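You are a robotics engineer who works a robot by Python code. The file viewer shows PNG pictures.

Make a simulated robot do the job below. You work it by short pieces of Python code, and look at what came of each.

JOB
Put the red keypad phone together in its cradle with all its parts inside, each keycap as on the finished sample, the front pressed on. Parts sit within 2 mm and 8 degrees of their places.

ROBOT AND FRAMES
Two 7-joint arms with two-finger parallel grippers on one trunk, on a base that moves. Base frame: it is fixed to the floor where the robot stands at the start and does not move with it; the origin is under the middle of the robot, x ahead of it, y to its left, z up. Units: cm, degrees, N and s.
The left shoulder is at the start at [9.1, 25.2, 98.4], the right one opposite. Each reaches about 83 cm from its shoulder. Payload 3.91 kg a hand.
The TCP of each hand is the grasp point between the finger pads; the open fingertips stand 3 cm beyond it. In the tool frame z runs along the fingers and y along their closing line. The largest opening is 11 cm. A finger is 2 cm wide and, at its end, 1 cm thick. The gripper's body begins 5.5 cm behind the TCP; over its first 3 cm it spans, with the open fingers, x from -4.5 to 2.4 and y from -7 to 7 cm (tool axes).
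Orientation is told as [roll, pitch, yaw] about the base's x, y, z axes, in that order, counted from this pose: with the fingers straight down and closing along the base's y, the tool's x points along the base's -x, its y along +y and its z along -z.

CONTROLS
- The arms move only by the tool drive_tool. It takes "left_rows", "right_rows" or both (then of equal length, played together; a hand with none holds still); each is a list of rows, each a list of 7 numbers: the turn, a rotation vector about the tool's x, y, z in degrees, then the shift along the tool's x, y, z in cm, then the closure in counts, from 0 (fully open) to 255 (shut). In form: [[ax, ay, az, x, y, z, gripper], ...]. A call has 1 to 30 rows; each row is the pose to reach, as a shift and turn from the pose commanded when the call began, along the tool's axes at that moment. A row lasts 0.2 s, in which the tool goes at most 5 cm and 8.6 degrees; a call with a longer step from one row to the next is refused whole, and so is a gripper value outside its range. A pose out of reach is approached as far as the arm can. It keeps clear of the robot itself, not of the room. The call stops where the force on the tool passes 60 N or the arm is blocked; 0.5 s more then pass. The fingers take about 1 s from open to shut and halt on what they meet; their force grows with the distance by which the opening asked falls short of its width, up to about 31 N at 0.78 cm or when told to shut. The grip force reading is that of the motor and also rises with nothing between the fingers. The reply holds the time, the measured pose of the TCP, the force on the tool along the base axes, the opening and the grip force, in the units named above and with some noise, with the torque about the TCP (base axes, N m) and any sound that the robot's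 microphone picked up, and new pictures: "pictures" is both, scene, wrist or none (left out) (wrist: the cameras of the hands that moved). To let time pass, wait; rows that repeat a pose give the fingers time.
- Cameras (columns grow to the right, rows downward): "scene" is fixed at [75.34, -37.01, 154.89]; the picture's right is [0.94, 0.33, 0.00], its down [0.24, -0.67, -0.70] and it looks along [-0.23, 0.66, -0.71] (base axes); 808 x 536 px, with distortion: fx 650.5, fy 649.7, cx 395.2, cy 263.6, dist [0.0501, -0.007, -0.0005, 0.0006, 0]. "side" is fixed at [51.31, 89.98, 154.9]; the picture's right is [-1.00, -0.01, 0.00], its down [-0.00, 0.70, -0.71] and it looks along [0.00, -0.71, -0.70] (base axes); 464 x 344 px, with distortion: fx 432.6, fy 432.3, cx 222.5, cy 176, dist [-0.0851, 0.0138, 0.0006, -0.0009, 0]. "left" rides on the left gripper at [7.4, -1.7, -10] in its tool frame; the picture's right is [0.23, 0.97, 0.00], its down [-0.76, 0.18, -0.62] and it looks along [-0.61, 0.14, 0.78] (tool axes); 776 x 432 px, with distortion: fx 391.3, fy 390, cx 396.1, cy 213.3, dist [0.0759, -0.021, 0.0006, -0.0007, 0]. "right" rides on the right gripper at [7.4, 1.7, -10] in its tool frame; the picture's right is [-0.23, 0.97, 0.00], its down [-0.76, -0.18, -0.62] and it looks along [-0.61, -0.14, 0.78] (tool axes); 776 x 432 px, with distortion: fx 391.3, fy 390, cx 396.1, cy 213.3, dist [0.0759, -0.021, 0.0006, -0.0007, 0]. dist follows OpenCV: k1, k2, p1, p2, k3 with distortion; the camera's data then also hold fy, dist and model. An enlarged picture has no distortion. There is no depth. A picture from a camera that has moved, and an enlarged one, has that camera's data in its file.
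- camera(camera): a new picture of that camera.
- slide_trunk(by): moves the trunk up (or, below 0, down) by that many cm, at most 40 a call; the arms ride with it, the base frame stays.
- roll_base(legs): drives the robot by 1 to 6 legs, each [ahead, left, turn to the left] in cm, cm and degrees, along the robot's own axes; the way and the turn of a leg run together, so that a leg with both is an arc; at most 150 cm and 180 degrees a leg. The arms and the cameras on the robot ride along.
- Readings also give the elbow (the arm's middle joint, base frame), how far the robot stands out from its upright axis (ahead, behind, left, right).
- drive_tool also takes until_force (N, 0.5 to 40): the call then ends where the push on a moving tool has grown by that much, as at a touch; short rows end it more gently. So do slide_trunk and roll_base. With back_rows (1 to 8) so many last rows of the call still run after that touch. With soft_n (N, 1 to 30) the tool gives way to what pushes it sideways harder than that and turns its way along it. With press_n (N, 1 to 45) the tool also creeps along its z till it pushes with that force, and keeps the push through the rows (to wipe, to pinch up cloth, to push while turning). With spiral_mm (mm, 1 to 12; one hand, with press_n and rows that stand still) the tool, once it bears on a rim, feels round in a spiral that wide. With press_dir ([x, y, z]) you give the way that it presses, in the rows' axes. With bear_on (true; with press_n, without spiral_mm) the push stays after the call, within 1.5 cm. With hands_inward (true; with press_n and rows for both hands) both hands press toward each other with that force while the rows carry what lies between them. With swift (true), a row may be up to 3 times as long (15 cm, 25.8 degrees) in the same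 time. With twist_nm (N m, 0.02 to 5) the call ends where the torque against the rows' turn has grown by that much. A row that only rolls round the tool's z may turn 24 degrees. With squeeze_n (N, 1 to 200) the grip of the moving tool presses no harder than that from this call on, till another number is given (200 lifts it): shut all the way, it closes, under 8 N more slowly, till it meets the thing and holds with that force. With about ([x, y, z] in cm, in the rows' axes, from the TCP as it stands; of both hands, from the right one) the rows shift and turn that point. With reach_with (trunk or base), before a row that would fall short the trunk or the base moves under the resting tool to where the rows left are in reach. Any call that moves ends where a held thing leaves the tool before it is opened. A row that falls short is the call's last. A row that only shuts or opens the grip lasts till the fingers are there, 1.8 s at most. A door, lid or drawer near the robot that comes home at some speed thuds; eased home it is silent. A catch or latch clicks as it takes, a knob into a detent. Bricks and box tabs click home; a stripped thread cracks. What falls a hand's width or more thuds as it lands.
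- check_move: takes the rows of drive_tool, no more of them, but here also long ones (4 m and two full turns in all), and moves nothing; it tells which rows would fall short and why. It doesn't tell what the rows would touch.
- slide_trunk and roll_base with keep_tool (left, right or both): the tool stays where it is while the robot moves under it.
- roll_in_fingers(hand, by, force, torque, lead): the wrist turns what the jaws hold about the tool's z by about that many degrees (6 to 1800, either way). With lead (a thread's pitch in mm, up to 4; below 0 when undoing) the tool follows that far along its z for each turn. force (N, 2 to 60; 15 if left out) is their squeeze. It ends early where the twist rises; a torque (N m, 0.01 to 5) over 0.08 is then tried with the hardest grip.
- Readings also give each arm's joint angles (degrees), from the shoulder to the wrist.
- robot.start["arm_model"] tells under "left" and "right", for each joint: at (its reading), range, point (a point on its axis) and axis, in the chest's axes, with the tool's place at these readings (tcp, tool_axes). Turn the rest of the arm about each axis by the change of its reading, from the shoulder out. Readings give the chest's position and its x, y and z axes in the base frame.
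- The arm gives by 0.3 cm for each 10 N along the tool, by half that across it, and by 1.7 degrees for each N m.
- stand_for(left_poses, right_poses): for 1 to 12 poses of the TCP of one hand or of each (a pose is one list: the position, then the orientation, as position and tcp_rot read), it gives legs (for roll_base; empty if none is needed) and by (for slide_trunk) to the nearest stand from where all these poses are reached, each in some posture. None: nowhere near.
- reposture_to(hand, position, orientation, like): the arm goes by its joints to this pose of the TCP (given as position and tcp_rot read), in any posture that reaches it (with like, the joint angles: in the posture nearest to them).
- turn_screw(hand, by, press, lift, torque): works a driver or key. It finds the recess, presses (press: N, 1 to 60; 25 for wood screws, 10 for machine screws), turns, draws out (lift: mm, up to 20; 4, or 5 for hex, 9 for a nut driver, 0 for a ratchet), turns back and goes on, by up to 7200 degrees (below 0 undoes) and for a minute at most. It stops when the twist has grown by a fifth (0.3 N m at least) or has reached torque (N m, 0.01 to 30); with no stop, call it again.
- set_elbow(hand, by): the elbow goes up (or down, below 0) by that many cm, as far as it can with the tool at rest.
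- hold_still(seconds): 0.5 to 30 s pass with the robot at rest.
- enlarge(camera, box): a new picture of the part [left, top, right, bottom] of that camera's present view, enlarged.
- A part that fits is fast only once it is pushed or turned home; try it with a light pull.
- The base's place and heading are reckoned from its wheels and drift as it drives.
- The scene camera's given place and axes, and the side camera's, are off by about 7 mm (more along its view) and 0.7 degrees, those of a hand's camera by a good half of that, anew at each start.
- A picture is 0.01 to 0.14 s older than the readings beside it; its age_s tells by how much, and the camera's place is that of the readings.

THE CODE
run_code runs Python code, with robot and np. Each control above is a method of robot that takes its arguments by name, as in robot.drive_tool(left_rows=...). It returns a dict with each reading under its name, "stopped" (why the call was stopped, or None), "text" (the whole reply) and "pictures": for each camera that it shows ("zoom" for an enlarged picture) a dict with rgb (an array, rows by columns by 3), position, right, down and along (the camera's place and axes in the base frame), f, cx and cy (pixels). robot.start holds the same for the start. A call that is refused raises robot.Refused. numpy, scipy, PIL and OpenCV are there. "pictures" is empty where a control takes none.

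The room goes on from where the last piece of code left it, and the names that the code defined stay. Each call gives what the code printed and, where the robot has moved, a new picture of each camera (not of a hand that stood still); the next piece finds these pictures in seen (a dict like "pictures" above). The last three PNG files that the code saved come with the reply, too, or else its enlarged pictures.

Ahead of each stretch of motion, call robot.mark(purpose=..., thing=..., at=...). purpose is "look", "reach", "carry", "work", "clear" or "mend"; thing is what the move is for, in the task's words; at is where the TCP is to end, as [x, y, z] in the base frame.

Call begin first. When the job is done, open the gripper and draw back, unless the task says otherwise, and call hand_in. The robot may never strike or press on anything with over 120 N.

Request:
begin()

```text
The code runs in /workdir/runs/start0.
time_s: 0.0
left_position: [33.17, 35.1, 112.48]
left_tcp_rot: [0.0, -0.2, 0.0]
left_ft_force: [-0.3, -0.5, -0.4]
left_ft_torque: [0.01, 0.03, -0.02]
left_finger_gap: 11.0
left_grip_force: 0.0
left_joint angles: [45.2, 129.3, 29.5, 108.9, 141.9, -106.1, 34.7]
left_elbow: [8.25, 50.15, 120.86]
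right_position: [36.25, -4.85, 108.16]
right_tcp_rot: [0.1, -0.1, 0.0]
right_ft_force: [0.8, 0.2, -0.3]
right_ft_torque: [-0.02, -0.03, 0.02]
right_finger_gap: 11.01
right_grip_force: 0.1
right_joint angles: [149.8, 16.3, -62.0, 103.4, -57.2, 115.2, -79.6]
right_elbow: [38.62, -32.15, 112.62]
trunk travel left (down, up): [-24.3, 27.2]
robot x, y, heading: [-0.29, -0.04, 0.2]
stands out: [45.6, 32.2, 58.2, 38.7]
chest position: [7.5, 0.02, 99.57]
chest axes: [[0.8028, 0.0, -0.5962], [0.0, 1.0, 0.0], [0.5962, 0.0, 0.8028]]
at 0 s; pictures: scene, right, left, side
```

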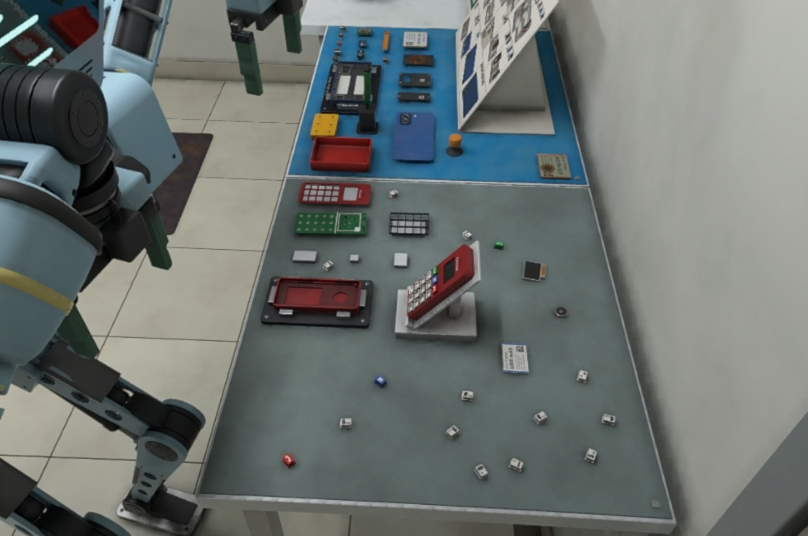

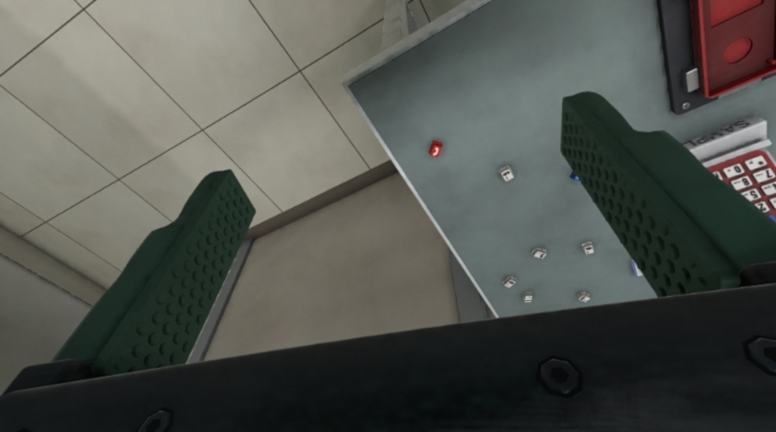

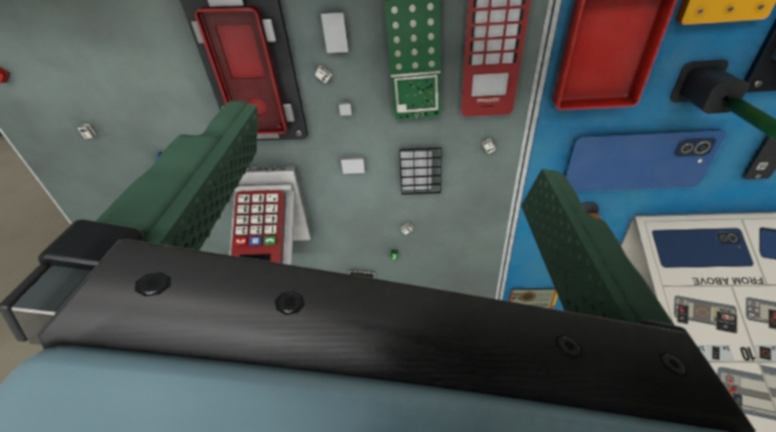

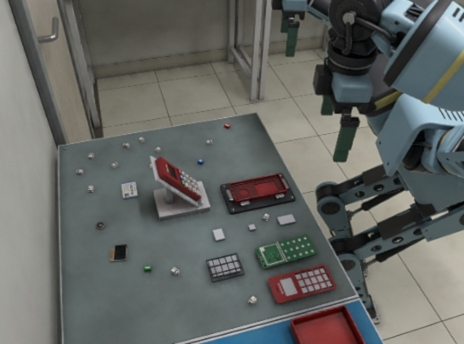

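```python
import cv2, os, json
from PIL import Image
print(robot.start.keys())
for k,v in robot.start['pictures'].items():
    print(k,{a:(b if a!='rgb' else b.shape) for a,b in v.items()})
print(robot.start['arm_model'])
def save(p,name):
    Image.fromarray(p['rgb'] if isinstance(p,dict) else p).save(name)
z=robot.enlarge(camera='scene',box=[250,170,450,340]); print({a:(b if a!='rgb' else b.shape) for a,b in z['pictures']['zoom'].items()})
save(z['pictures']['zoom'],'z1.png')
z=robot.enlarge(camera='scene',box=[380,220,510,350]);save(z['pictures']['zoom'],'z2.png')
z=robot.enlarge(camera='scene',box=[420,330,640,500]);save(z['pictures']['zoom'],'z3.png')
```

```text
dict_keys(['stopped', 'text', 'time_s', 'left_position', 'left_tcp_rot', 'left_ft_force', 'left_ft_torque', 'left_finger_gap', 'left_grip_force', 'left_joint angles', 'left_elbow', 'right_position', 'right_tcp_rot', 'right_ft_force', 'right_ft_torque', 'right_finger_gap', 'right_grip_force', 'right_joint angles', 'right_elbow', 'trunk travel left (down, up)', 'robot x, y, heading', 'stands out', 'chest position', 'chest axes', 'pictures', 'arm_model'])
scene {'position': array([ 75.34, -37.01, 154.89]), 'right': array([0.9426, 0.3338, 0.    ]), 'down': array([ 0.2372, -0.6699, -0.7036]), 'along': array([-0.2349,  0.6632, -0.7106]), 'f': 650.5, 'cx': 395.2, 'cy': 263.6, 'fy': 649.7, 'dist': array([ 0.0501, -0.007 , -0.0005,  0.0006,  0.    ]), 'model': 'radial', 'age_s': 0.125, 'rgb': (536, 808, 3)}
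right {'position': array([ 28.93,  -3.16, 118.03]), 'right': array([0.228 , 0.9737, 0.0017]), 'down': array([ 0.7611, -0.1793,  0.6233]), 'along': array([ 0.6072, -0.1408, -0.7819]), 'f': 391.3, 'cx': 396.1, 'cy': 213.3, 'fy': 390.0, 'dist': array([ 0.0759, -0.021 ,  0.0006, -0.0007,  0.    ]), 'model': 'radial', 'age_s': 0.043, 'rgb': (432, 776, 3)}
left {'position': array([ 25.89,  33.43, 122.7 ]), 'right': array([-0.2269,  0.9739, -0.0016]), 'down': array([0.7611, 0.1784, 0.6237]), 'along': array([ 0.6077,  0.1403, -0.7817]), 'f': 391.3, 'cx': 396.1, 'cy': 213.3, 'fy': 390.0, 'dist': array([ 0.0759, -0.021 ,  0.0006, -0.0007,  0.    ]), 'model': 'radial', 'age_s': 0.025, 'rgb': (432, 776, 3)}
side {'position': array([ 51.31,  89.98, 154.9 ]), 'right': array([-1.    , -0.0053,  0.    ]), 'down': array([-0.0037,  0.7039, -0.7103]), 'along': array([ 0.0038, -0.7103, -0.7039]), 'f': 432.6, 'cx': 222.5, 'cy': 176.0, 'fy': 432.3, 'dist': array([-0.0851,  0.0138,  0.0006, -0.0009,  0.    ]), 'model': 'radial', 'age_s': 0.128, 'rgb': (344, 464, 3)}
{'left': {'at': [45.24, 129.26, 29.5, 108.89, 141.91, -106.07, 34.69], 'range': [[-66.0, 170.0], [-23.0, 147.0], [-147.0, 147.0], [2.0, 144.0], [-164.0, 164.0], [-115.0, 115.0], [-172.0, 172.0]], 'point': [[2.0, 18.2, 0.0], [2.0, 25.2, 0.0], [-2.49, 32.93, 4.45], [-11.93, 50.03, 17.49], [-8.26, 46.56, 26.44], [1.54, 35.17, 40.95], [4.83, 35.17, 36.54]], 'axis': [[0.0, -1.0, 0.0], [0.7042, 0.0, 0.71], [0.4494, -0.7743, -0.4456], [0.8252, 0.5508, -0.1249], [-0.4692, 0.5455, -0.6944], [-0.4556, -0.8232, -0.3388], [-0.597, 0.0002, 0.8022]], 'slides': [False, False, False, False, False, False, False], 'tcp': [12.89, 35.16, 25.71], 'tool_axes': [[-0.8022, -0.0017, -0.597], [-0.0012, 1.0, -0.0012], [0.597, -0.0002, -0.8022]]}, 'right': {'at':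 [149.82, 16.26, -62.04, 103.4, -57.23, 115.15, -79.62], 'range': [[-66.0, 170.0], [-23.0, 147.0], [-147.0, 147.0], [2.0, 144.0], [-164.0, 164.0], [-115.0, 115.0], [-172.0, 172.0]], 'point': [[2.0, -18.2, 0.0], [2.0, -25.2, 0.0], [6.82, -27.99, 8.29], [17.22, -31.97, 28.97], [14.64, -23.45, 34.11], [6.6, -4.86, 39.22], [9.88, -4.86, 34.81]], 'axis': [[0.0, -1.0, 0.0], [0.8645, 0.0, -0.5027], [0.4826, -0.2799, 0.8299], [-0.8296, -0.45, 0.3306], [-0.3852, 0.8898, 0.2448], [-0.789, -0.1799, -0.5875], [0.597, 0.0014, -0.8022]], 'slides': [False, False, False, False, False, False, False], 'tcp': [17.94, -4.84, 23.98], 'tool_axes': [[-0.8022, 0.0002, -0.597], [-0.0007, 1.0, 0.0013], [0.597, 0.0014, -0.8022]]}}
{'position': array([ 75.34, -37.01, 154.89]), 'right': array([0.9426, 0.3338, 0.    ]), 'down': array([ 0.2372, -0.6699, -0.7036]), 'along': array([-0.2349,  0.6632, -0.7106]), 'f': 2060.9, 'cx': 546.6, 'cy': 296.3, 'age_s': 0.125, 'rgb': (539, 808, 3)}
at 0 s; pictures: z1.png, z2.png, z3.png
```

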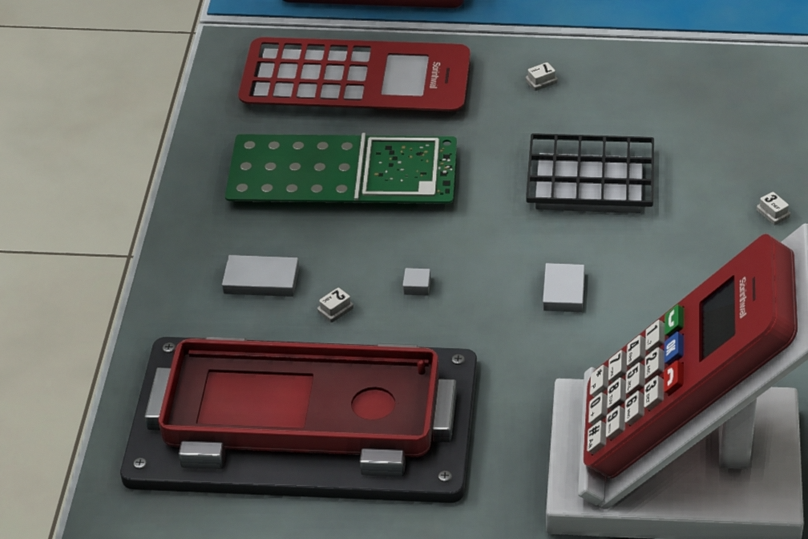

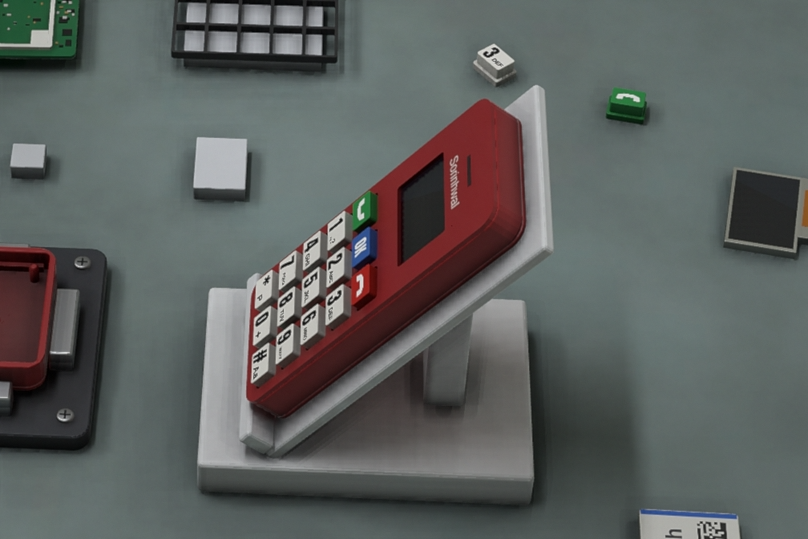

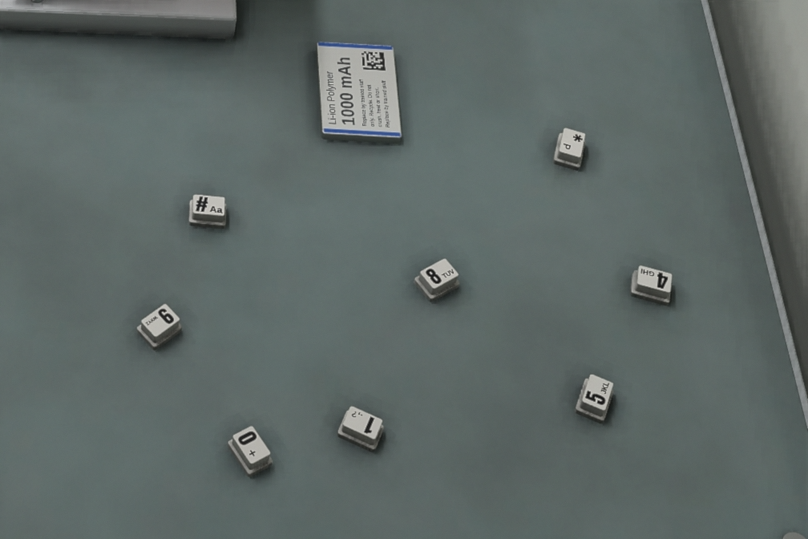

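```python
Z={}
def zoom(cam,box,name):
    z=robot.enlarge(camera=cam,box=[int(b) for b in box])['pictures']['zoom']
    Z[name]=z; save(z,name+'.png'); return z
zoom('scene',[255,255,390,345],'s_shell')
zoom('scene',[280,170,415,260],'s_parts')
zoom('scene',[470,240,605,330],'s_lcd')
print({a:(b if a!='rgb' else b.shape) for a,b in Z['s_shell'].items()})
```

```text
{'position': array([ 75.34, -37.01, 154.89]), 'right': array([0.9426, 0.3338, 0.    ]), 'down': array([ 0.2372, -0.6699, -0.7036]), 'along': array([-0.2349,  0.6632, -0.7106]), 'f': 3889.9, 'cx': 837.9, 'cy': 51.3, 'age_s': 0.125, 'rgb': (539, 808, 3)}
at 0 s; pictures: s_shell.png, s_parts.png, s_lcd.png
```

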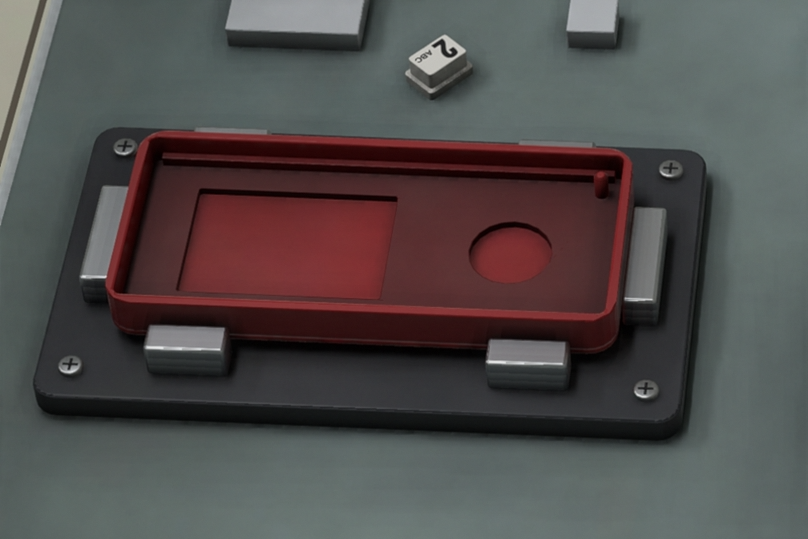

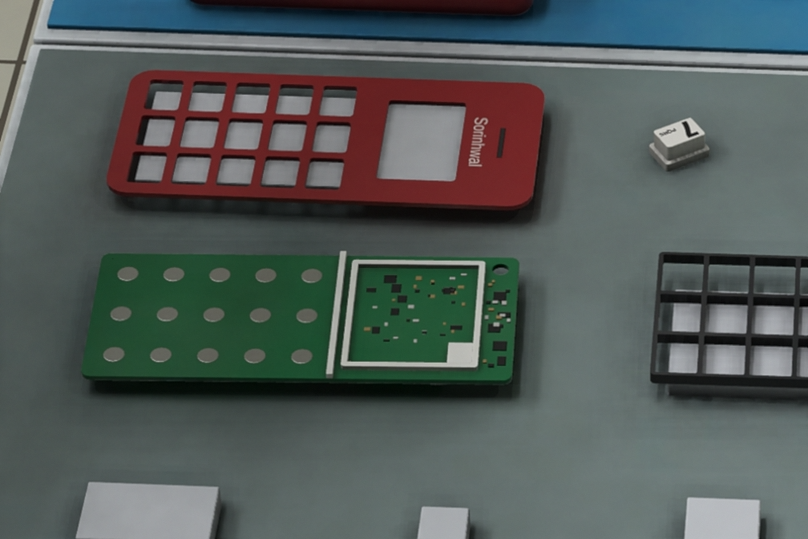

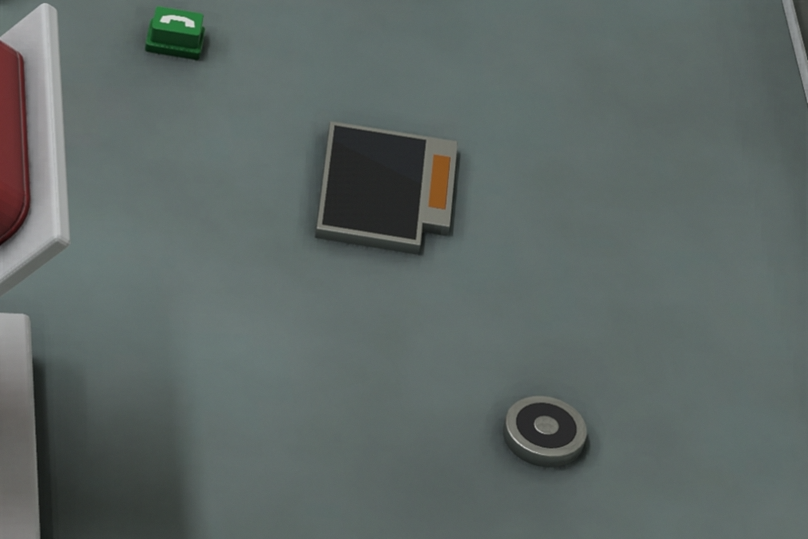

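```python
zoom('side',[215,165,305,232],'d_shell')
zoom('side',[195,230,345,320],'d_parts')
zoom('left',[170,0,560,220],'l_parts')
```

```text
at 0 s; pictures: d_shell.png, d_parts.png, l_parts.png
```

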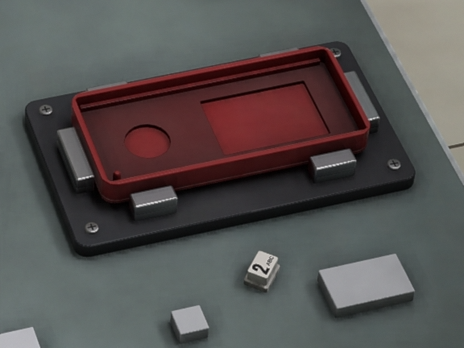

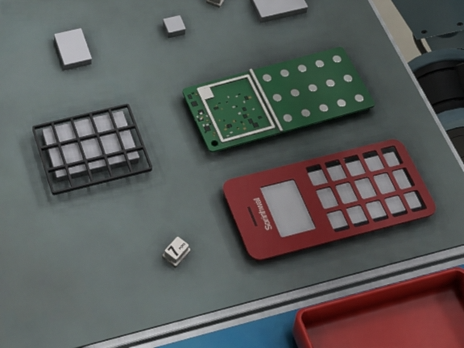

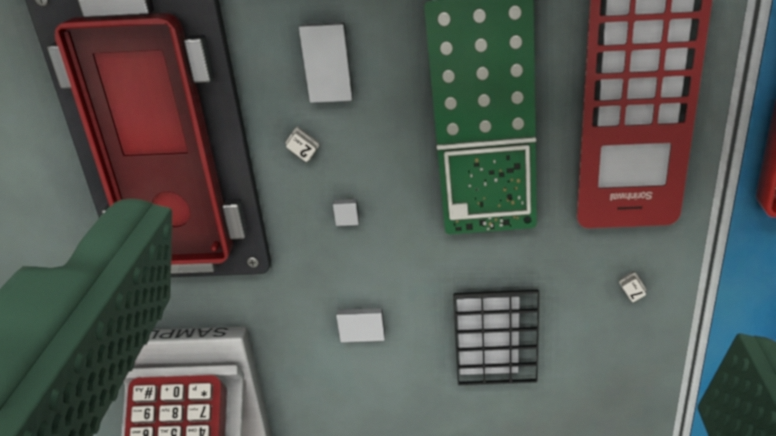

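```python
from scipy.spatial.transform import Rotation as Rot
from scipy.optimize import least_squares
np.set_printoptions(precision=3,suppress=True,linewidth=150)
def camR(p): 
    M=np.array([p['right'],p['down'],p['along']],float).T
    u,s,vt=np.linalg.svd(M); return u@vt
def norm_xy(p,uv):
    uv=np.asarray(uv,float).reshape(-1,2)
    if 'dist' in p:
        K=np.array([[p['f'],0,p['cx']],[0,p['fy'],p['cy']],[0,0,1]])
        return cv2.undistortPoints(uv.reshape(-1,1,2),K,np.array(p['dist'])).reshape(-1,2)
    return (uv-[p['cx'],p['cy']])/p['f']
def ray(p,uv):
    n=norm_xy(p,uv)[0]; d=camR(p)@np.array([n[0],n[1],1]); return np.array(p['position'],float),d/np.linalg.norm(d)
def tri(obs):
    A=np.zeros((3,3));b=np.zeros(3);rs=[ray(p,uv) for p,uv in obs]
    for o,d in rs:
        M=np.eye(3)-np.outer(d,d);A+=M;b+=M@o
    X=np.linalg.solve(A,b)
    return X,[np.linalg.norm(np.cross(X-o,d)) for o,d in rs]
def onz(p,uv,z):
    o,d=ray(p,uv); return o+d*(z-o[2])/d[2]
def proj(p,X):
    X=np.asarray(X,float).reshape(-1,3)
    c=(X-p['position'])@camR(p); n=c[:,:2]/c[:,2:]
    if 'dist' in p:
        k1,k2,p1,p2,k3=p['dist'];r2=(n**2).sum(1);x,y=n.T
        g=1+k1*r2+k2*r2**2+k3*r2**3
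        return np.c_[(x*g+2*p1*x*y+p2*(r2+2*x*x))*p['f']+p['cx'],(y*g+p1*(r2+2*y*y)+2*p2*x*y)*p['fy']+p['cy']]
    return n*p['f']+[p['cx'],p['cy']]
for a,b in [((124,147),(393,164)),((670,168),(92,228)),((70,365),(335,52)),((645,389),(46,110))]:
    print(tri([(Z['s_shell'],a),(Z['d_shell'],b)]))
print(tri([(Z['s_shell'],(670,168)),(Z['d_shell'],(92,228)),(Z['l_parts'],(253,262))]))
print(tri([(Z['s_shell'],(670,168)),(Z['l_parts'],(253,262))]))
zoom('left',[180,0,310,145],'l_shell')
zoom('left',[375,0,535,125],'l_pcb')
zoom('left',[200,160,330,270],'l_sample')
```

```text
(array([35.238, 22.138, 81.283]), [np.float64(0.4963751298419442), np.float64(0.49637512984194176)])
(array([48.853, 26.169, 81.373]), [np.float64(0.4693893442617795), np.float64(0.4693893442617932)])
(array([37.285, 15.045, 81.325]), [np.float64(0.42484135315783483), np.float64(0.4248413531578403)])
(array([50.922, 19.059, 81.397]), [np.float64(0.4306709930382563), np.float64(0.4306709930382479)])
(array([48.887, 26.658, 81.39 ]), [np.float64(0.7033341578387208), np.float64(0.484713629271738), np.float64(0.5973640472406546)])
(array([48.639, 26.858, 81.167]), [np.float64(0.5818456285834785), np.float64(0.58184562858349)])
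at 0 s; pictures: l_shell.png, l_pcb.png, l_sample.png
```

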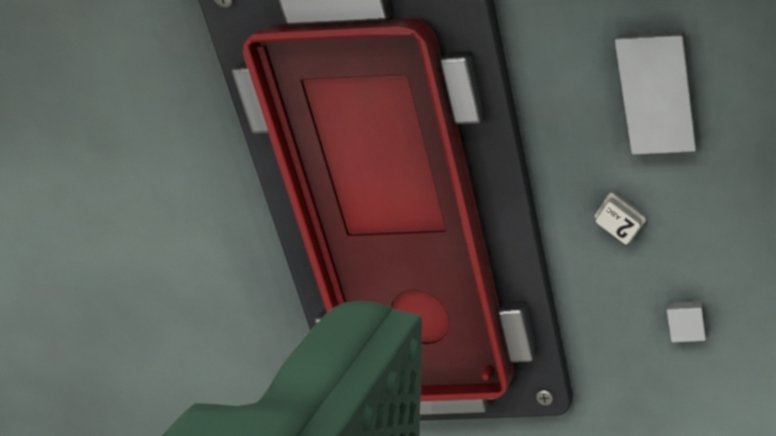

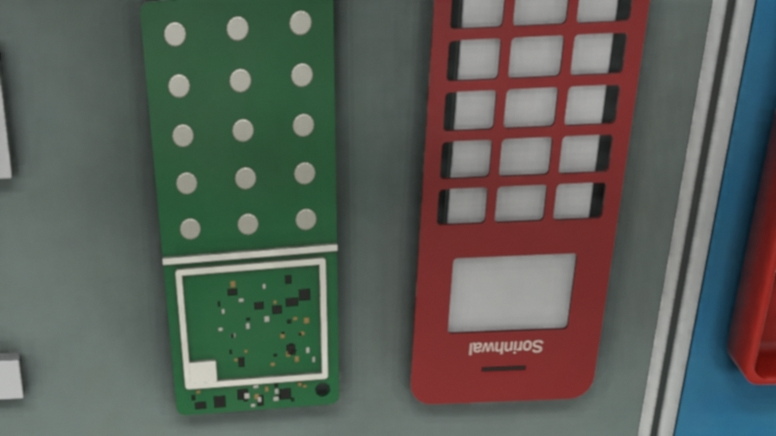

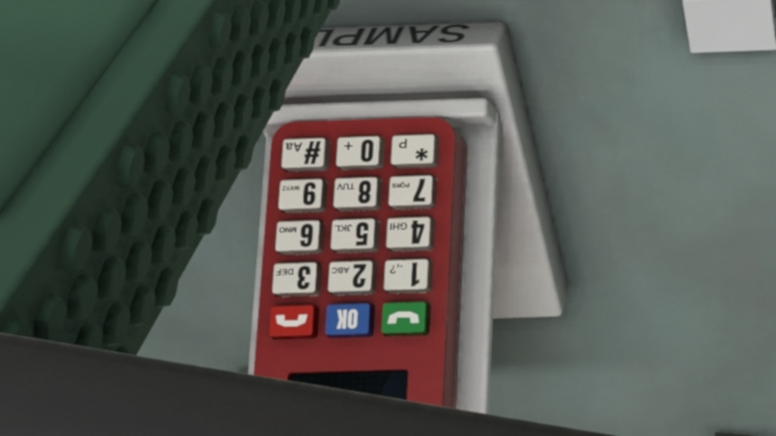

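```python
keypx={'red':(288,460),'a':(346,423),'ok':(380,381),'#':(467,395),'b':(452,431),'0':(480,470),'1':(516,464),'8':(541,417),'5':(591,455),'4':(608,419),'*':(582,376),'green':(499,245),'3':(467,234),'7':(393,193),'2':(328,265)}
def zoomat(cam,uv,name,k=6):
    W,H={'scene':(808,536),'side':(464,344),'left':(776,432),'right':(776,432)}[cam]
    w,h=W/k,H/k
    l=int(round(min(max(uv[0]-w/2,0),W-w)));t=int(round(min(max(uv[1]-h/2,0),H-h)))
    z=robot.enlarge(camera=cam,box=[l,t,min(W,l+int(round(w))),min(H,t+int(round(h)))])['pictures']['zoom']
    Z[name]=z; return z
S0=robot.start['pictures']
def cropX(p,X,r,scale=1):
    u=proj(p,X)[0]; M=np.array([[scale,0,scale*(r-u[0])],[0,scale,scale*(r-u[1])]],float)
    return cv2.warpAffine(p['rgb'],M,(int(2*r*scale),int(2*r*scale)),flags=cv2.INTER_CUBIC)
tiles=[]
for k,uv in keypx.items():
    z=zoomat('scene',uv,'sk_'+k)
    X=onz(S0['scene'],uv,81)
    t=cropX(z,X,55,2.5).copy(); cv2.putText(t,k,(5,20),0,0.7,(255,255,0),2); tiles.append(t)
    print(k,X)
save(np.vstack([np.hstack(tiles[i*5:i*5+5]) for i in range(3)]),'keys.png')
```

```text
red [49.851 -4.401 81.   ]
a [54.584  2.677 81.   ]
ok [56.453 10.146 81.   ]
# [68.123 11.94  81.   ]
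b [67.714  6.118 81.   ]
0 [72.346  2.179 81.   ]
1 [76.277  4.421 81.   ]
8 [77.952 11.938 81.   ]
5 [84.666  8.725 81.   ]
4 [86.052 14.56  81.   ]
* [82.007 20.137 81.   ]
green [65.55  41.697 81.   ]
3 [59.907 42.532 81.   ]
7 [44.602 48.6   81.   ]
2 [40.922 28.077 81.   ]
at 0 s; pictures: keys.png
```

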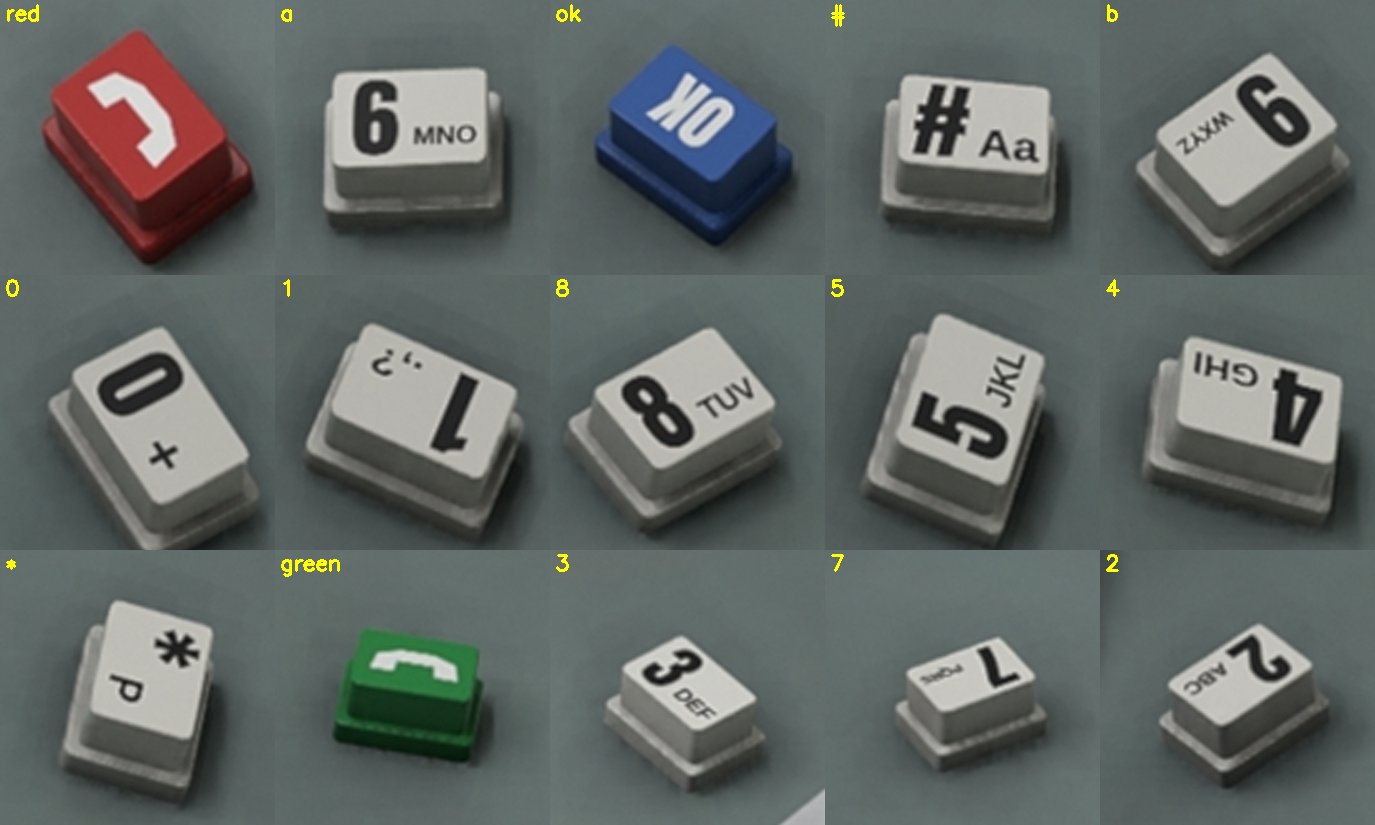

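```python
keypx['6']=keypx.pop('a');keypx['9']=keypx.pop('b');Z['sk_6']=Z.pop('sk_a');Z['sk_9']=Z.pop('sk_b')
KX={k:onz(S0['scene'],uv,81.2) for k,uv in keypx.items()}
SZ={'scene':(808,536),'side':(464,344),'left':(776,432),'right':(776,432)}
def rect(p,c,hd,size,res=0.01):
    # top view of plane z=c[2]; picture right = direction hd (deg), picture up = hd+90
    w,h=int(round(size[0]/res)),int(round(size[1]/res))
    a=np.radians(hd);ex=np.array([np.cos(a),np.sin(a),0]);ey=np.array([-np.sin(a),np.cos(a),0])
    gx,gy=np.meshgrid((np.arange(w)-(w-1)/2)*res,-(np.arange(h)-(h-1)/2)*res)
    P=np.asarray(c,float)+gx[...,None]*ex+gy[...,None]*ey
    uv=proj(p,P.reshape(-1,3)).reshape(h,w,2).astype(np.float32)
    return cv2.remap(p['rgb'],uv[...,0],uv[...,1],cv2.INTER_CUBIC)
def label(t,s):
    t=np.ascontiguousarray(t);cv2.putText(t,s,(3,16),0,0.55,(255,255,0),1,cv2.LINE_AA);return t
def grid(tiles,n):
    h=max(t.shape[0] for t in tiles);w=max(t.shape[1] for t in tiles)
    out=np.zeros((h*((len(tiles)+n-1)//n),w*n,3),np.uint8)
    for i,t in enumerate(tiles): out[(i//n)*h:(i//n)*h+t.shape[0],(i%n)*w:(i%n)*w+t.shape[1]]=t
    return out
for cam in ['side','left','right']:
    tiles=[]
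    for k,X in KX.items():
        uv=proj(S0[cam],X)[0];W,H=SZ[cam]
        if 5<uv[0]<W-5 and 5<uv[1]<H-5:
            z=zoomat(cam,uv,cam+'k_'+k)
            tiles.append(label(rect(z,X,0,(6,6),0.025),k))
    save(grid(tiles,5),cam+'_keys.png')
```

```text
at 0 s; pictures: side_keys.png, left_keys.png, right_keys.png
```

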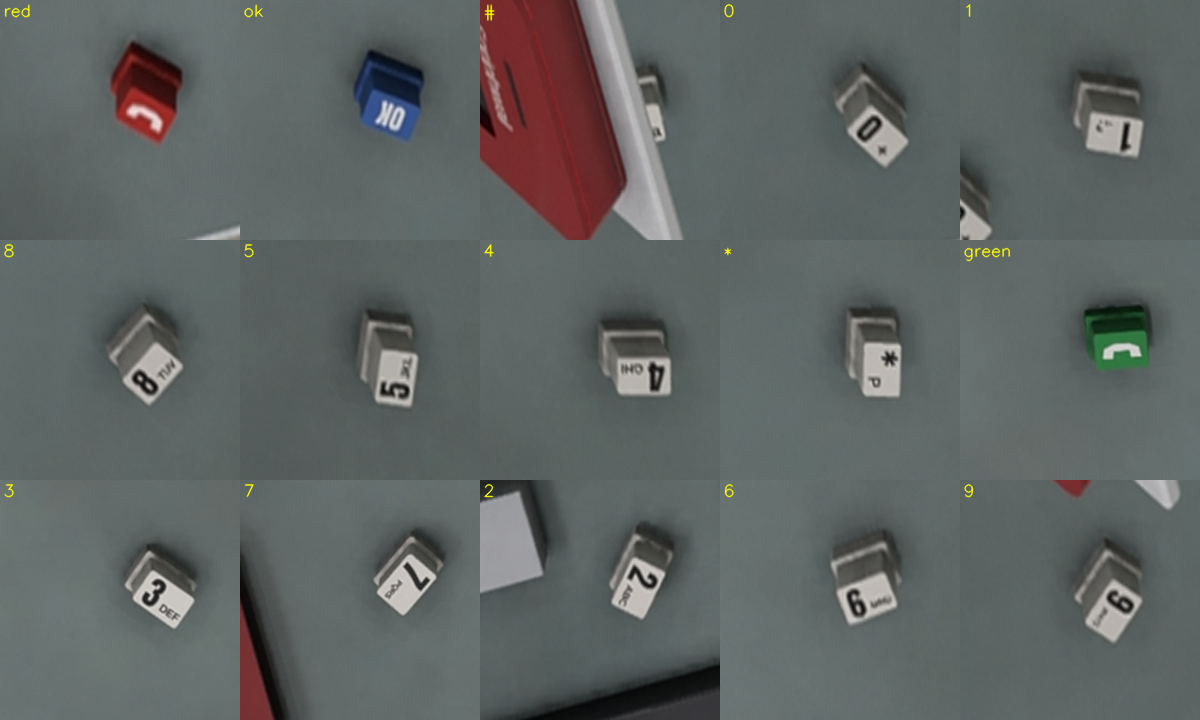

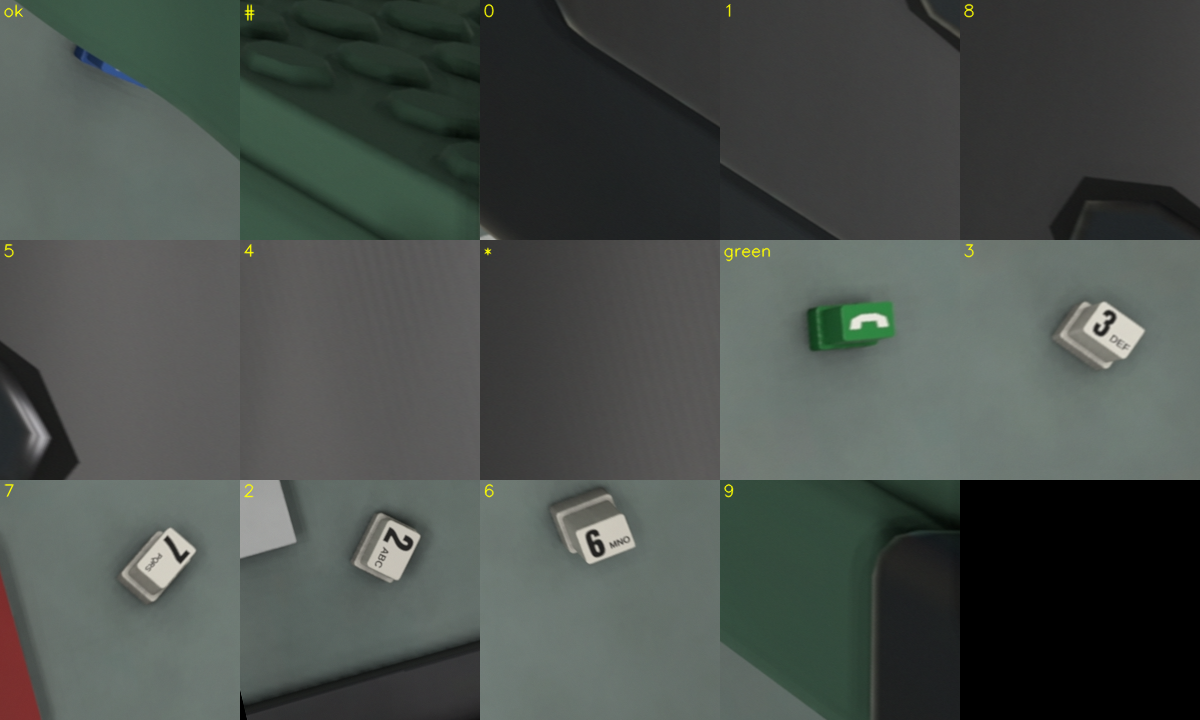

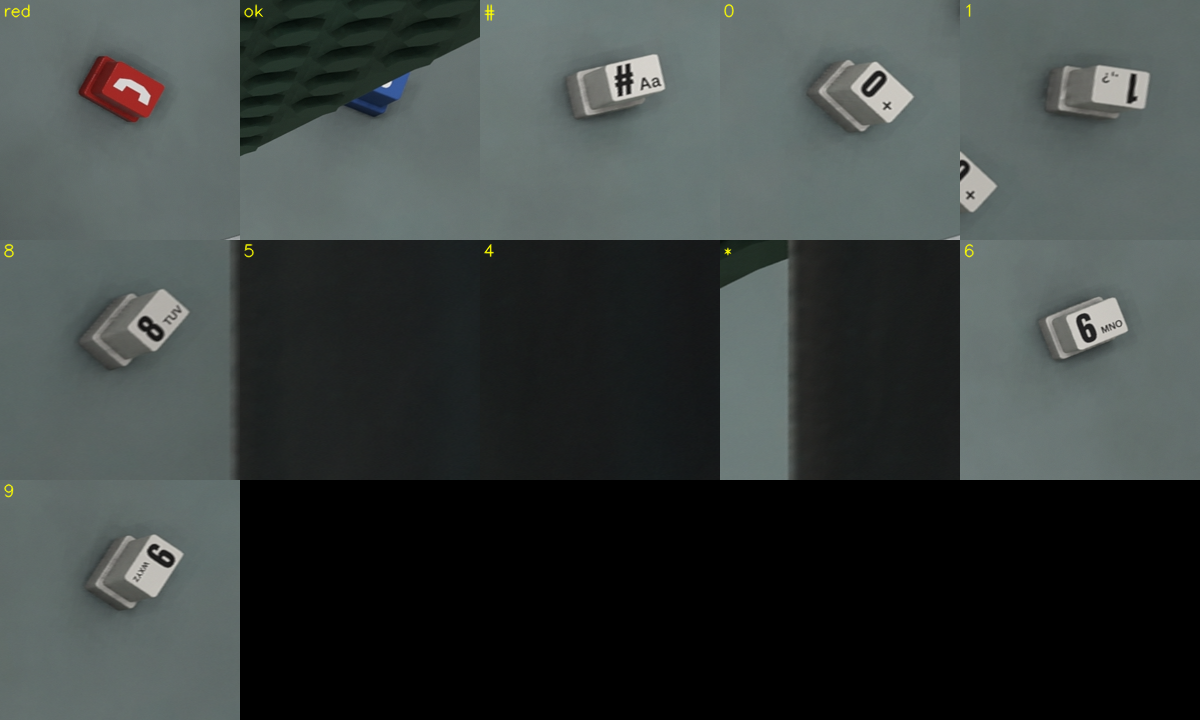

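```python
from scipy.ndimage import map_coordinates, gaussian_filter, gaussian_filter1d
def Rz(d): 
    a=np.radians(d);return np.array([[np.cos(a),-np.sin(a),0],[np.sin(a),np.cos(a),0],[0,0,1]])
def segs_pts(segs,step=0.05):
    P=[];T=[];I=[]
    for i,(a,b) in enumerate(segs):
        a=np.array(a,float);b=np.array(b,float);L=np.linalg.norm(b-a);n=max(2,int(L/step)+1)
        for s in np.linspace(0,1,n): P.append(a+(b-a)*s);T.append((b-a)/L);I.append(i)
    return np.array(P),np.array(T),np.array(I)
def rect_segs(w,h,z=0,m=0.12,c=(0,0)):
    x,y=w/2,h/2;cx,cy=c
    return [((cx-x+m,cy-y,z),(cx+x-m,cy-y,z)),((cx+x,cy-y+m,z),(cx+x,cy+y-m,z)),((cx+x-m,cy+y,z),(cx-x+m,cy+y,z)),((cx-x,cy+y-m,z),(cx-x,cy-y+m,z))]
def fimg(p):
    if '_f' not in p: p['_f']=cv2.GaussianBlur(p['rgb'].astype(np.float32),(0,0),0.8)
    return p['_f']
def edge_search(p,P,T,r,pol=None,chan=None,prior=None):
    # pol: +1 => brighter on left of the tangent as seen from above (inside of ccw polygon)
    u=proj(p,P);u2=proj(p,P+T*0.01);t=u2-u;t/=np.linalg.norm(t,axis=1)[:,None]
    n=np.c_[t[:,1],-t[:,0]]   # left of tangent in the picture (rows downward)
    s=np.arange(-r-1,r+1.01,0.5)
    Q=u[:,None,:]+s[None,:,None]*n[:,None,:]
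    im=fimg(p);H,W=im.shape[:2]
    ok=(Q[...,0].min(1)>1)&(Q[...,0].max(1)<W-2)&(Q[...,1].min(1)>1)&(Q[...,1].max(1)<H-2)
    V=0
    for dt in (-1.5,0,1.5):
        Q2=(Q+dt*t[:,None,:]).astype(np.float32)
        V=V+cv2.remap(im,Q2[...,0],Q2[...,1],cv2.INTER_LINEAR)/3
    G=np.gradient(V,0.5,axis=1)
    if pol is None: g=np.linalg.norm(G,axis=2)
    else: g=(G@np.asarray(chan if chan is not None else [.58,.58,.58],float))*np.reshape(pol,(-1,1))
    g=gaussian_filter1d(g,1.0,axis=1)
    gw=g*np.exp(-0.5*(s/(prior or r))**2)
    i=np.argmax(gw[:,2:-2],axis=1)+2;k=np.arange(len(P))
    for _ in range(3):
        i=np.clip(i+(g[k,i+1]>g[k,i]).astype(int)-(g[k,i-1]>g[k,i]).astype(int),2,len(s)-3)
    a,b,c=g[k,i-1],g[k,i],g[k,i+1];den=a-2*b+c
    off=np.clip(np.where(den<-1e-6,0.5*(a-c)/np.where(den<-1e-6,den,-1),0),-1,1)
    d=s[i]+off*0.5
    return u+d[:,None]*n,n,b,ok
def edge_fit(model,x0,pics,rs=(10,5,3),pol=None,chan=None,gmin=1.5,prior=None,sig=None,fs=0.5):
    # model(x,k)->P,T[,pol] for picture k
    x=np.array(x0,float);x00=x.copy()
    for r in rs:
        D=[]
        for k,p in enumerate(pics):
            m=model(x,k);pl=m[2] if len(m)>2 else pol
            q,n,g,ok=edge_search(p,m[0],m[1],r,pl,chan);D.append((q,n,ok&(g>gmin)))
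        def res(xx):
            o=[(((proj(p,model(xx,k)[0])-q)*n).sum(1))[ok] for k,(p,(q,n,ok)) in enumerate(zip(pics,D))]
            if sig is not None: o.append((xx-x00)/np.array(sig,float)*0.5)
            return np.concatenate(o)
        s=least_squares(res,x,loss='soft_l1' if r>3 else 'cauchy',f_scale=fs);x=s.x
    e=res(x);return x,dict(n=len(e),N=sum(len(d[2]) for d in D),med=float(np.median(np.abs(e))),inl=float((np.abs(e)<1).mean()),D=D)
def draw(p,P,col=(0,255,255),im=None,sc=1):
    im=(cv2.resize(p['rgb'],None,fx=sc,fy=sc,interpolation=cv2.INTER_CUBIC) if im is None else im)
    for u in proj(p,P):
        x,y=int(round((u[0]+.5)*sc-.5)),int(round((u[1]+.5)*sc-.5))
        if 0<=x<im.shape[1] and 0<=y<im.shape[0]: im[y,x]=col
    return im
tiles=[]
for k,X in KX.items():
    tiles.append(label(rect(Z['sk_'+k],X,0,(3,3),0.0125),k))
save(grid(tiles,5),'keys.png')
```

```text
at 0 s; pictures: keys.png
```

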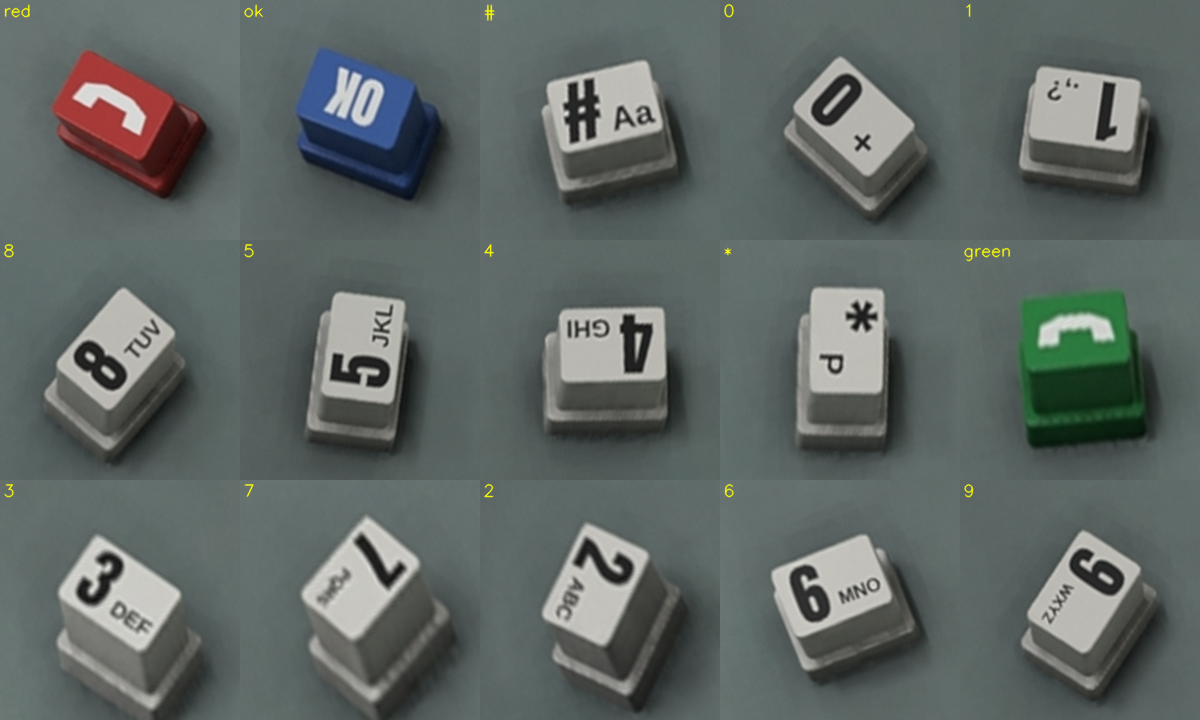

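```python
init={'red':(117,107,-30),'ok':(118,97,162),'#':(122,103,11),'0':(134,117,-43),'1':(126,108,172),'8':(115,110,47),'5':(123,108,84),'4':(132,104,181),'*':(127,100,-90),'green':(116,90,184),'3':(120,112,-35),'7':(121,98,226),'2':(116,105,243),'6':(112,106,22),'9':(124,112,235)}
KP0={}
Pk,Tk,_=segs_pts(rect_segs(1,1,m=0.14),0.04)
def keytop(x,z=81.2):
    R=Rz(x[2]);return (Pk*[x[3],x[4],1])@R.T+[x[0],x[1],z],Tk@R.T
tiles=[];TPL={}
for k,(u,v,h) in init.items():
    x0=[KX[k][0]+(u-120)*.0125,KX[k][1]-(v-120)*.0125,h,1.33,0.93]
    ch={'red':[1,0,0],'ok':[0,0,1],'green':[0,1,0]}.get(k)
    x,i=edge_fit(lambda x,_:keytop(x),x0,[Z['sk_'+k]],rs=(3.5,2.5,2),pol=(1 if ch is None else None),chan=ch)
    KP0[k]=x;print(k,x,i['med'],i['inl'])
    TPL[k]=rect(Z['sk_'+k],[x[0],x[1],81.2],x[2],(1.6,1.2),0.01)
    tiles.append(label(TPL[k].copy(),k))
save(grid(tiles,5),'keys.png')
```

```text
red [ 49.835  -4.301 -28.901   1.308   0.909] 0.07283814282570625 1.0
ok [ 56.448  10.285 159.257   1.306   0.911] 0.04407948331133444 1.0
# [68.201 11.976 13.308  1.313  0.917] 0.05741305024332868 1.0
0 [ 72.527   2.115 -42.343   1.312   0.912] 0.04818461663354431 1.0
1 [ 76.306   4.449 172.21    1.379   0.913] 0.05935295327487531 0.9473684210526315
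8 [77.893 11.943 49.437  1.312  0.91 ] 0.0350411458990529 1.0
5 [84.684  8.752 82.909  1.311  0.915] 0.059831203241609704 1.0
4 [ 86.183  14.612 181.571   1.314   0.913] 0.056949905360896766 1.0
* [ 82.075  20.223 -90.89    1.313   0.913] 0.04129955287686925 1.0
green [ 65.521  41.849 185.315   1.318   0.904] 0.11489869053735091 0.8947368421052632
3 [ 59.943  42.394 -34.419   1.315   0.921] 0.04362998986853649 1.0
7 [ 44.693  48.63  229.851   1.318   0.929] 0.05314743103422384 1.0
2 [ 40.957  28.088 244.733   1.313   0.92 ] 0.037387460253642577 1.0
6 [54.505  2.733 22.093  1.374  0.917] 0.10479354320087735 0.9342105263157895
9 [ 67.783   6.098 237.16    1.312   0.911] 0.05340961455820263 1.0
at 0 s; pictures: keys.png
```

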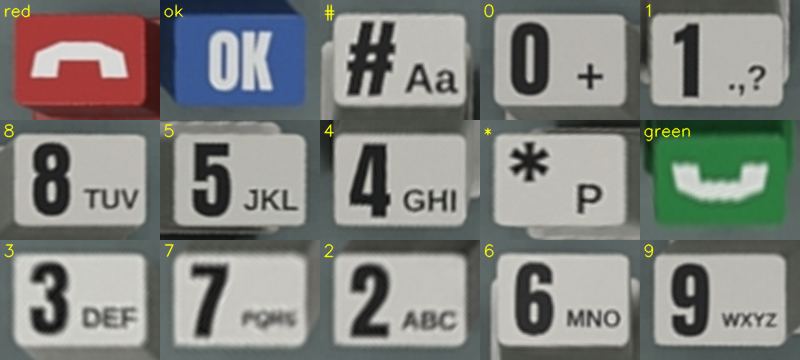

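```python
for k in ['1','6']:
    x=KP0[k].copy();x[:2]+=0.033*Rz(x[2])[:2,0]
    xx,i=edge_fit(lambda x,_:keytop(np.r_[x,1.312,0.913]),x[:3],[Z['sk_'+k]],rs=(1.5,1.5),pol=1,fs=0.2)
    KP0[k]=np.r_[xx,1.312,0.913];TPL[k]=rect(Z['sk_'+k],[xx[0],xx[1],81.2],xx[2],(1.6,1.2),0.01);print(k,xx,i['med'])
def match_tpl(p,tpl,X,hd,rng=1.5,res=0.01,dh=(0,),crop=(15,18)):
    t=tpl[crop[0]:tpl.shape[0]-crop[0],crop[1]:tpl.shape[1]-crop[1]].astype(np.float32)
    t=cv2.GaussianBlur(t,(0,0),1.0)
    best=None;sc=[]
    for d in dh:
        im=cv2.GaussianBlur(rect(p,X,hd+d,(t.shape[1]*res+2*rng,t.shape[0]*res+2*rng),res).astype(np.float32),(0,0),1.0)
        m=cv2.matchTemplate(im,t,cv2.TM_CCOEFF_NORMED);j,i=np.unravel_index(m.argmax(),m.shape)
        s=m[j,i];di=dj=0
        if 0<i<m.shape[1]-1 and 0<j<m.shape[0]-1:
            di=0.5*(m[j,i-1]-m[j,i+1])/(m[j,i-1]-2*s+m[j,i+1]);dj=0.5*(m[j-1,i]-m[j+1,i])/(m[j-1,i]-2*s+m[j+1,i])
        off=np.array([(i+di-(m.shape[1]-1)/2)*res,-(j+dj-(m.shape[0]-1)/2)*res,0])
        sc.append(s)
        if best is None or s>best[0]: best=(s,np.asarray(X,float)+Rz(hd+d)@off,hd+d)
    if len(dh)>2:
        b=int(np.argmax(sc))
        if 0<b<len(dh)-1:
            best=(best[0],best[1],best[2]+(dh[1]-dh[0])*0.5*(sc[b-1]-sc[b+1])/(sc[b-1]-2*sc[b]+sc[b+1]))
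    return best
OBS=[] # (camera name, picture, landmark, uv)
for k,x in KP0.items():
    X=np.array([x[0],x[1],81.2]);OBS.append(('scene',Z['sk_'+k],'k'+k,proj(Z['sk_'+k],X)[0]))
    for cam in ['side','left','right']:
        n=cam+'k_'+k
        if n in Z:
            s,Y,h=match_tpl(Z[n],TPL[k],X,x[2],rng=2.0,dh=np.arange(-4,4.1,1))
            if s>0.8: OBS.append((cam,Z[n],'k'+k,proj(Z[n],Y)[0]));print(k,cam,round(s,3),Y-X,round(h-x[2],1))
# rectified views of the big parts
zoomat('side',(285,252),'d_pcb',6);zoomat('side',(300,283),'d_front',6);zoomat('side',(225,267),'d_grid',6);zoomat('side',(256,193),'d_shell6',5.5)
zoomat('scene',(331,222),'s_pcb');zoomat('scene',(335,193),'s_front');zoomat('scene',(409,223),'s_grid');zoomat('scene',(515,358),'s_bat');zoomat('scene',(535,270),'s_lcd6');zoomat('scene',(561,312),'s_spk')
zoomat('left',(420,171),'l_grid');zoomat('left',(415,35),'l_pcb1');zoomat('left',(417,95),'l_pcb2');zoomat('left',(497,35),'l_front1');zoomat('left',(492,90),'l_front2')
save(grid([Z['s_grid']['rgb'],Z['l_grid']['rgb'],Z['d_grid']['rgb'],Z['s_bat']['rgb']],2),'a.png')
```

```text
1 [ 76.273   4.454 172.02 ] 0.06640699372771744
6 [54.534  2.744 22.284] 0.15012069390616817
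red side 0.949 [ 0.742 -0.1    0.   ] -0.9
red right 0.992 [0.433 0.57  0.   ] -0.3
ok side 0.972 [ 0.829 -0.179  0.   ] -0.4
# right 0.982 [0.832 0.882 0.   ] -0.1
0 side 0.952 [ 0.78  -0.467  0.   ] -0.4
0 right 0.99 [0.89  0.648 0.   ] -0.2
1 side 0.935 [ 0.81  -0.516  0.   ] -0.9
1 right 0.967 [0.971 0.681 0.   ] -0.1
8 side 0.964 [ 0.873 -0.5    0.   ] -0.2
8 right 0.981 [1.021 0.853 0.   ] 0.1
5 side 0.943 [ 0.874 -0.629  0.   ] -0.6
4 side 0.95 [ 0.949 -0.613  0.   ] -0.7
* side 0.938 [ 0.966 -0.506  0.   ] -0.7
green side 0.991 [ 1.099 -0.155  0.   ] -0.4
green left 0.989 [0.78  0.587 0.   ] -0.1
3 side 0.985 [ 1.102 -0.082  0.   ] -0.6
3 left 0.976 [0.866 0.653 0.   ] -0.8
7 side 0.986 [1.16  0.104 0.   ] -0.5
7 left 0.984 [1.158 0.779 0.   ] -0.8
2 side 0.986 [1.014 0.09  0.   ] -0.7
2 left 0.977 [0.907 1.043 0.   ] -1.0
6 side 0.946 [ 0.786 -0.161  0.   ] -0.5
6 left 0.959 [0.257 1.337 0.   ] -0.7
6 right 0.984 [0.54  0.723 0.   ] 0.4
9 side 0.955 [ 0.793 -0.393  0.   ] -0.5
9 right 0.986 [0.811 0.757 0.   ] -0.5
at 0 s; pictures: a.png
```

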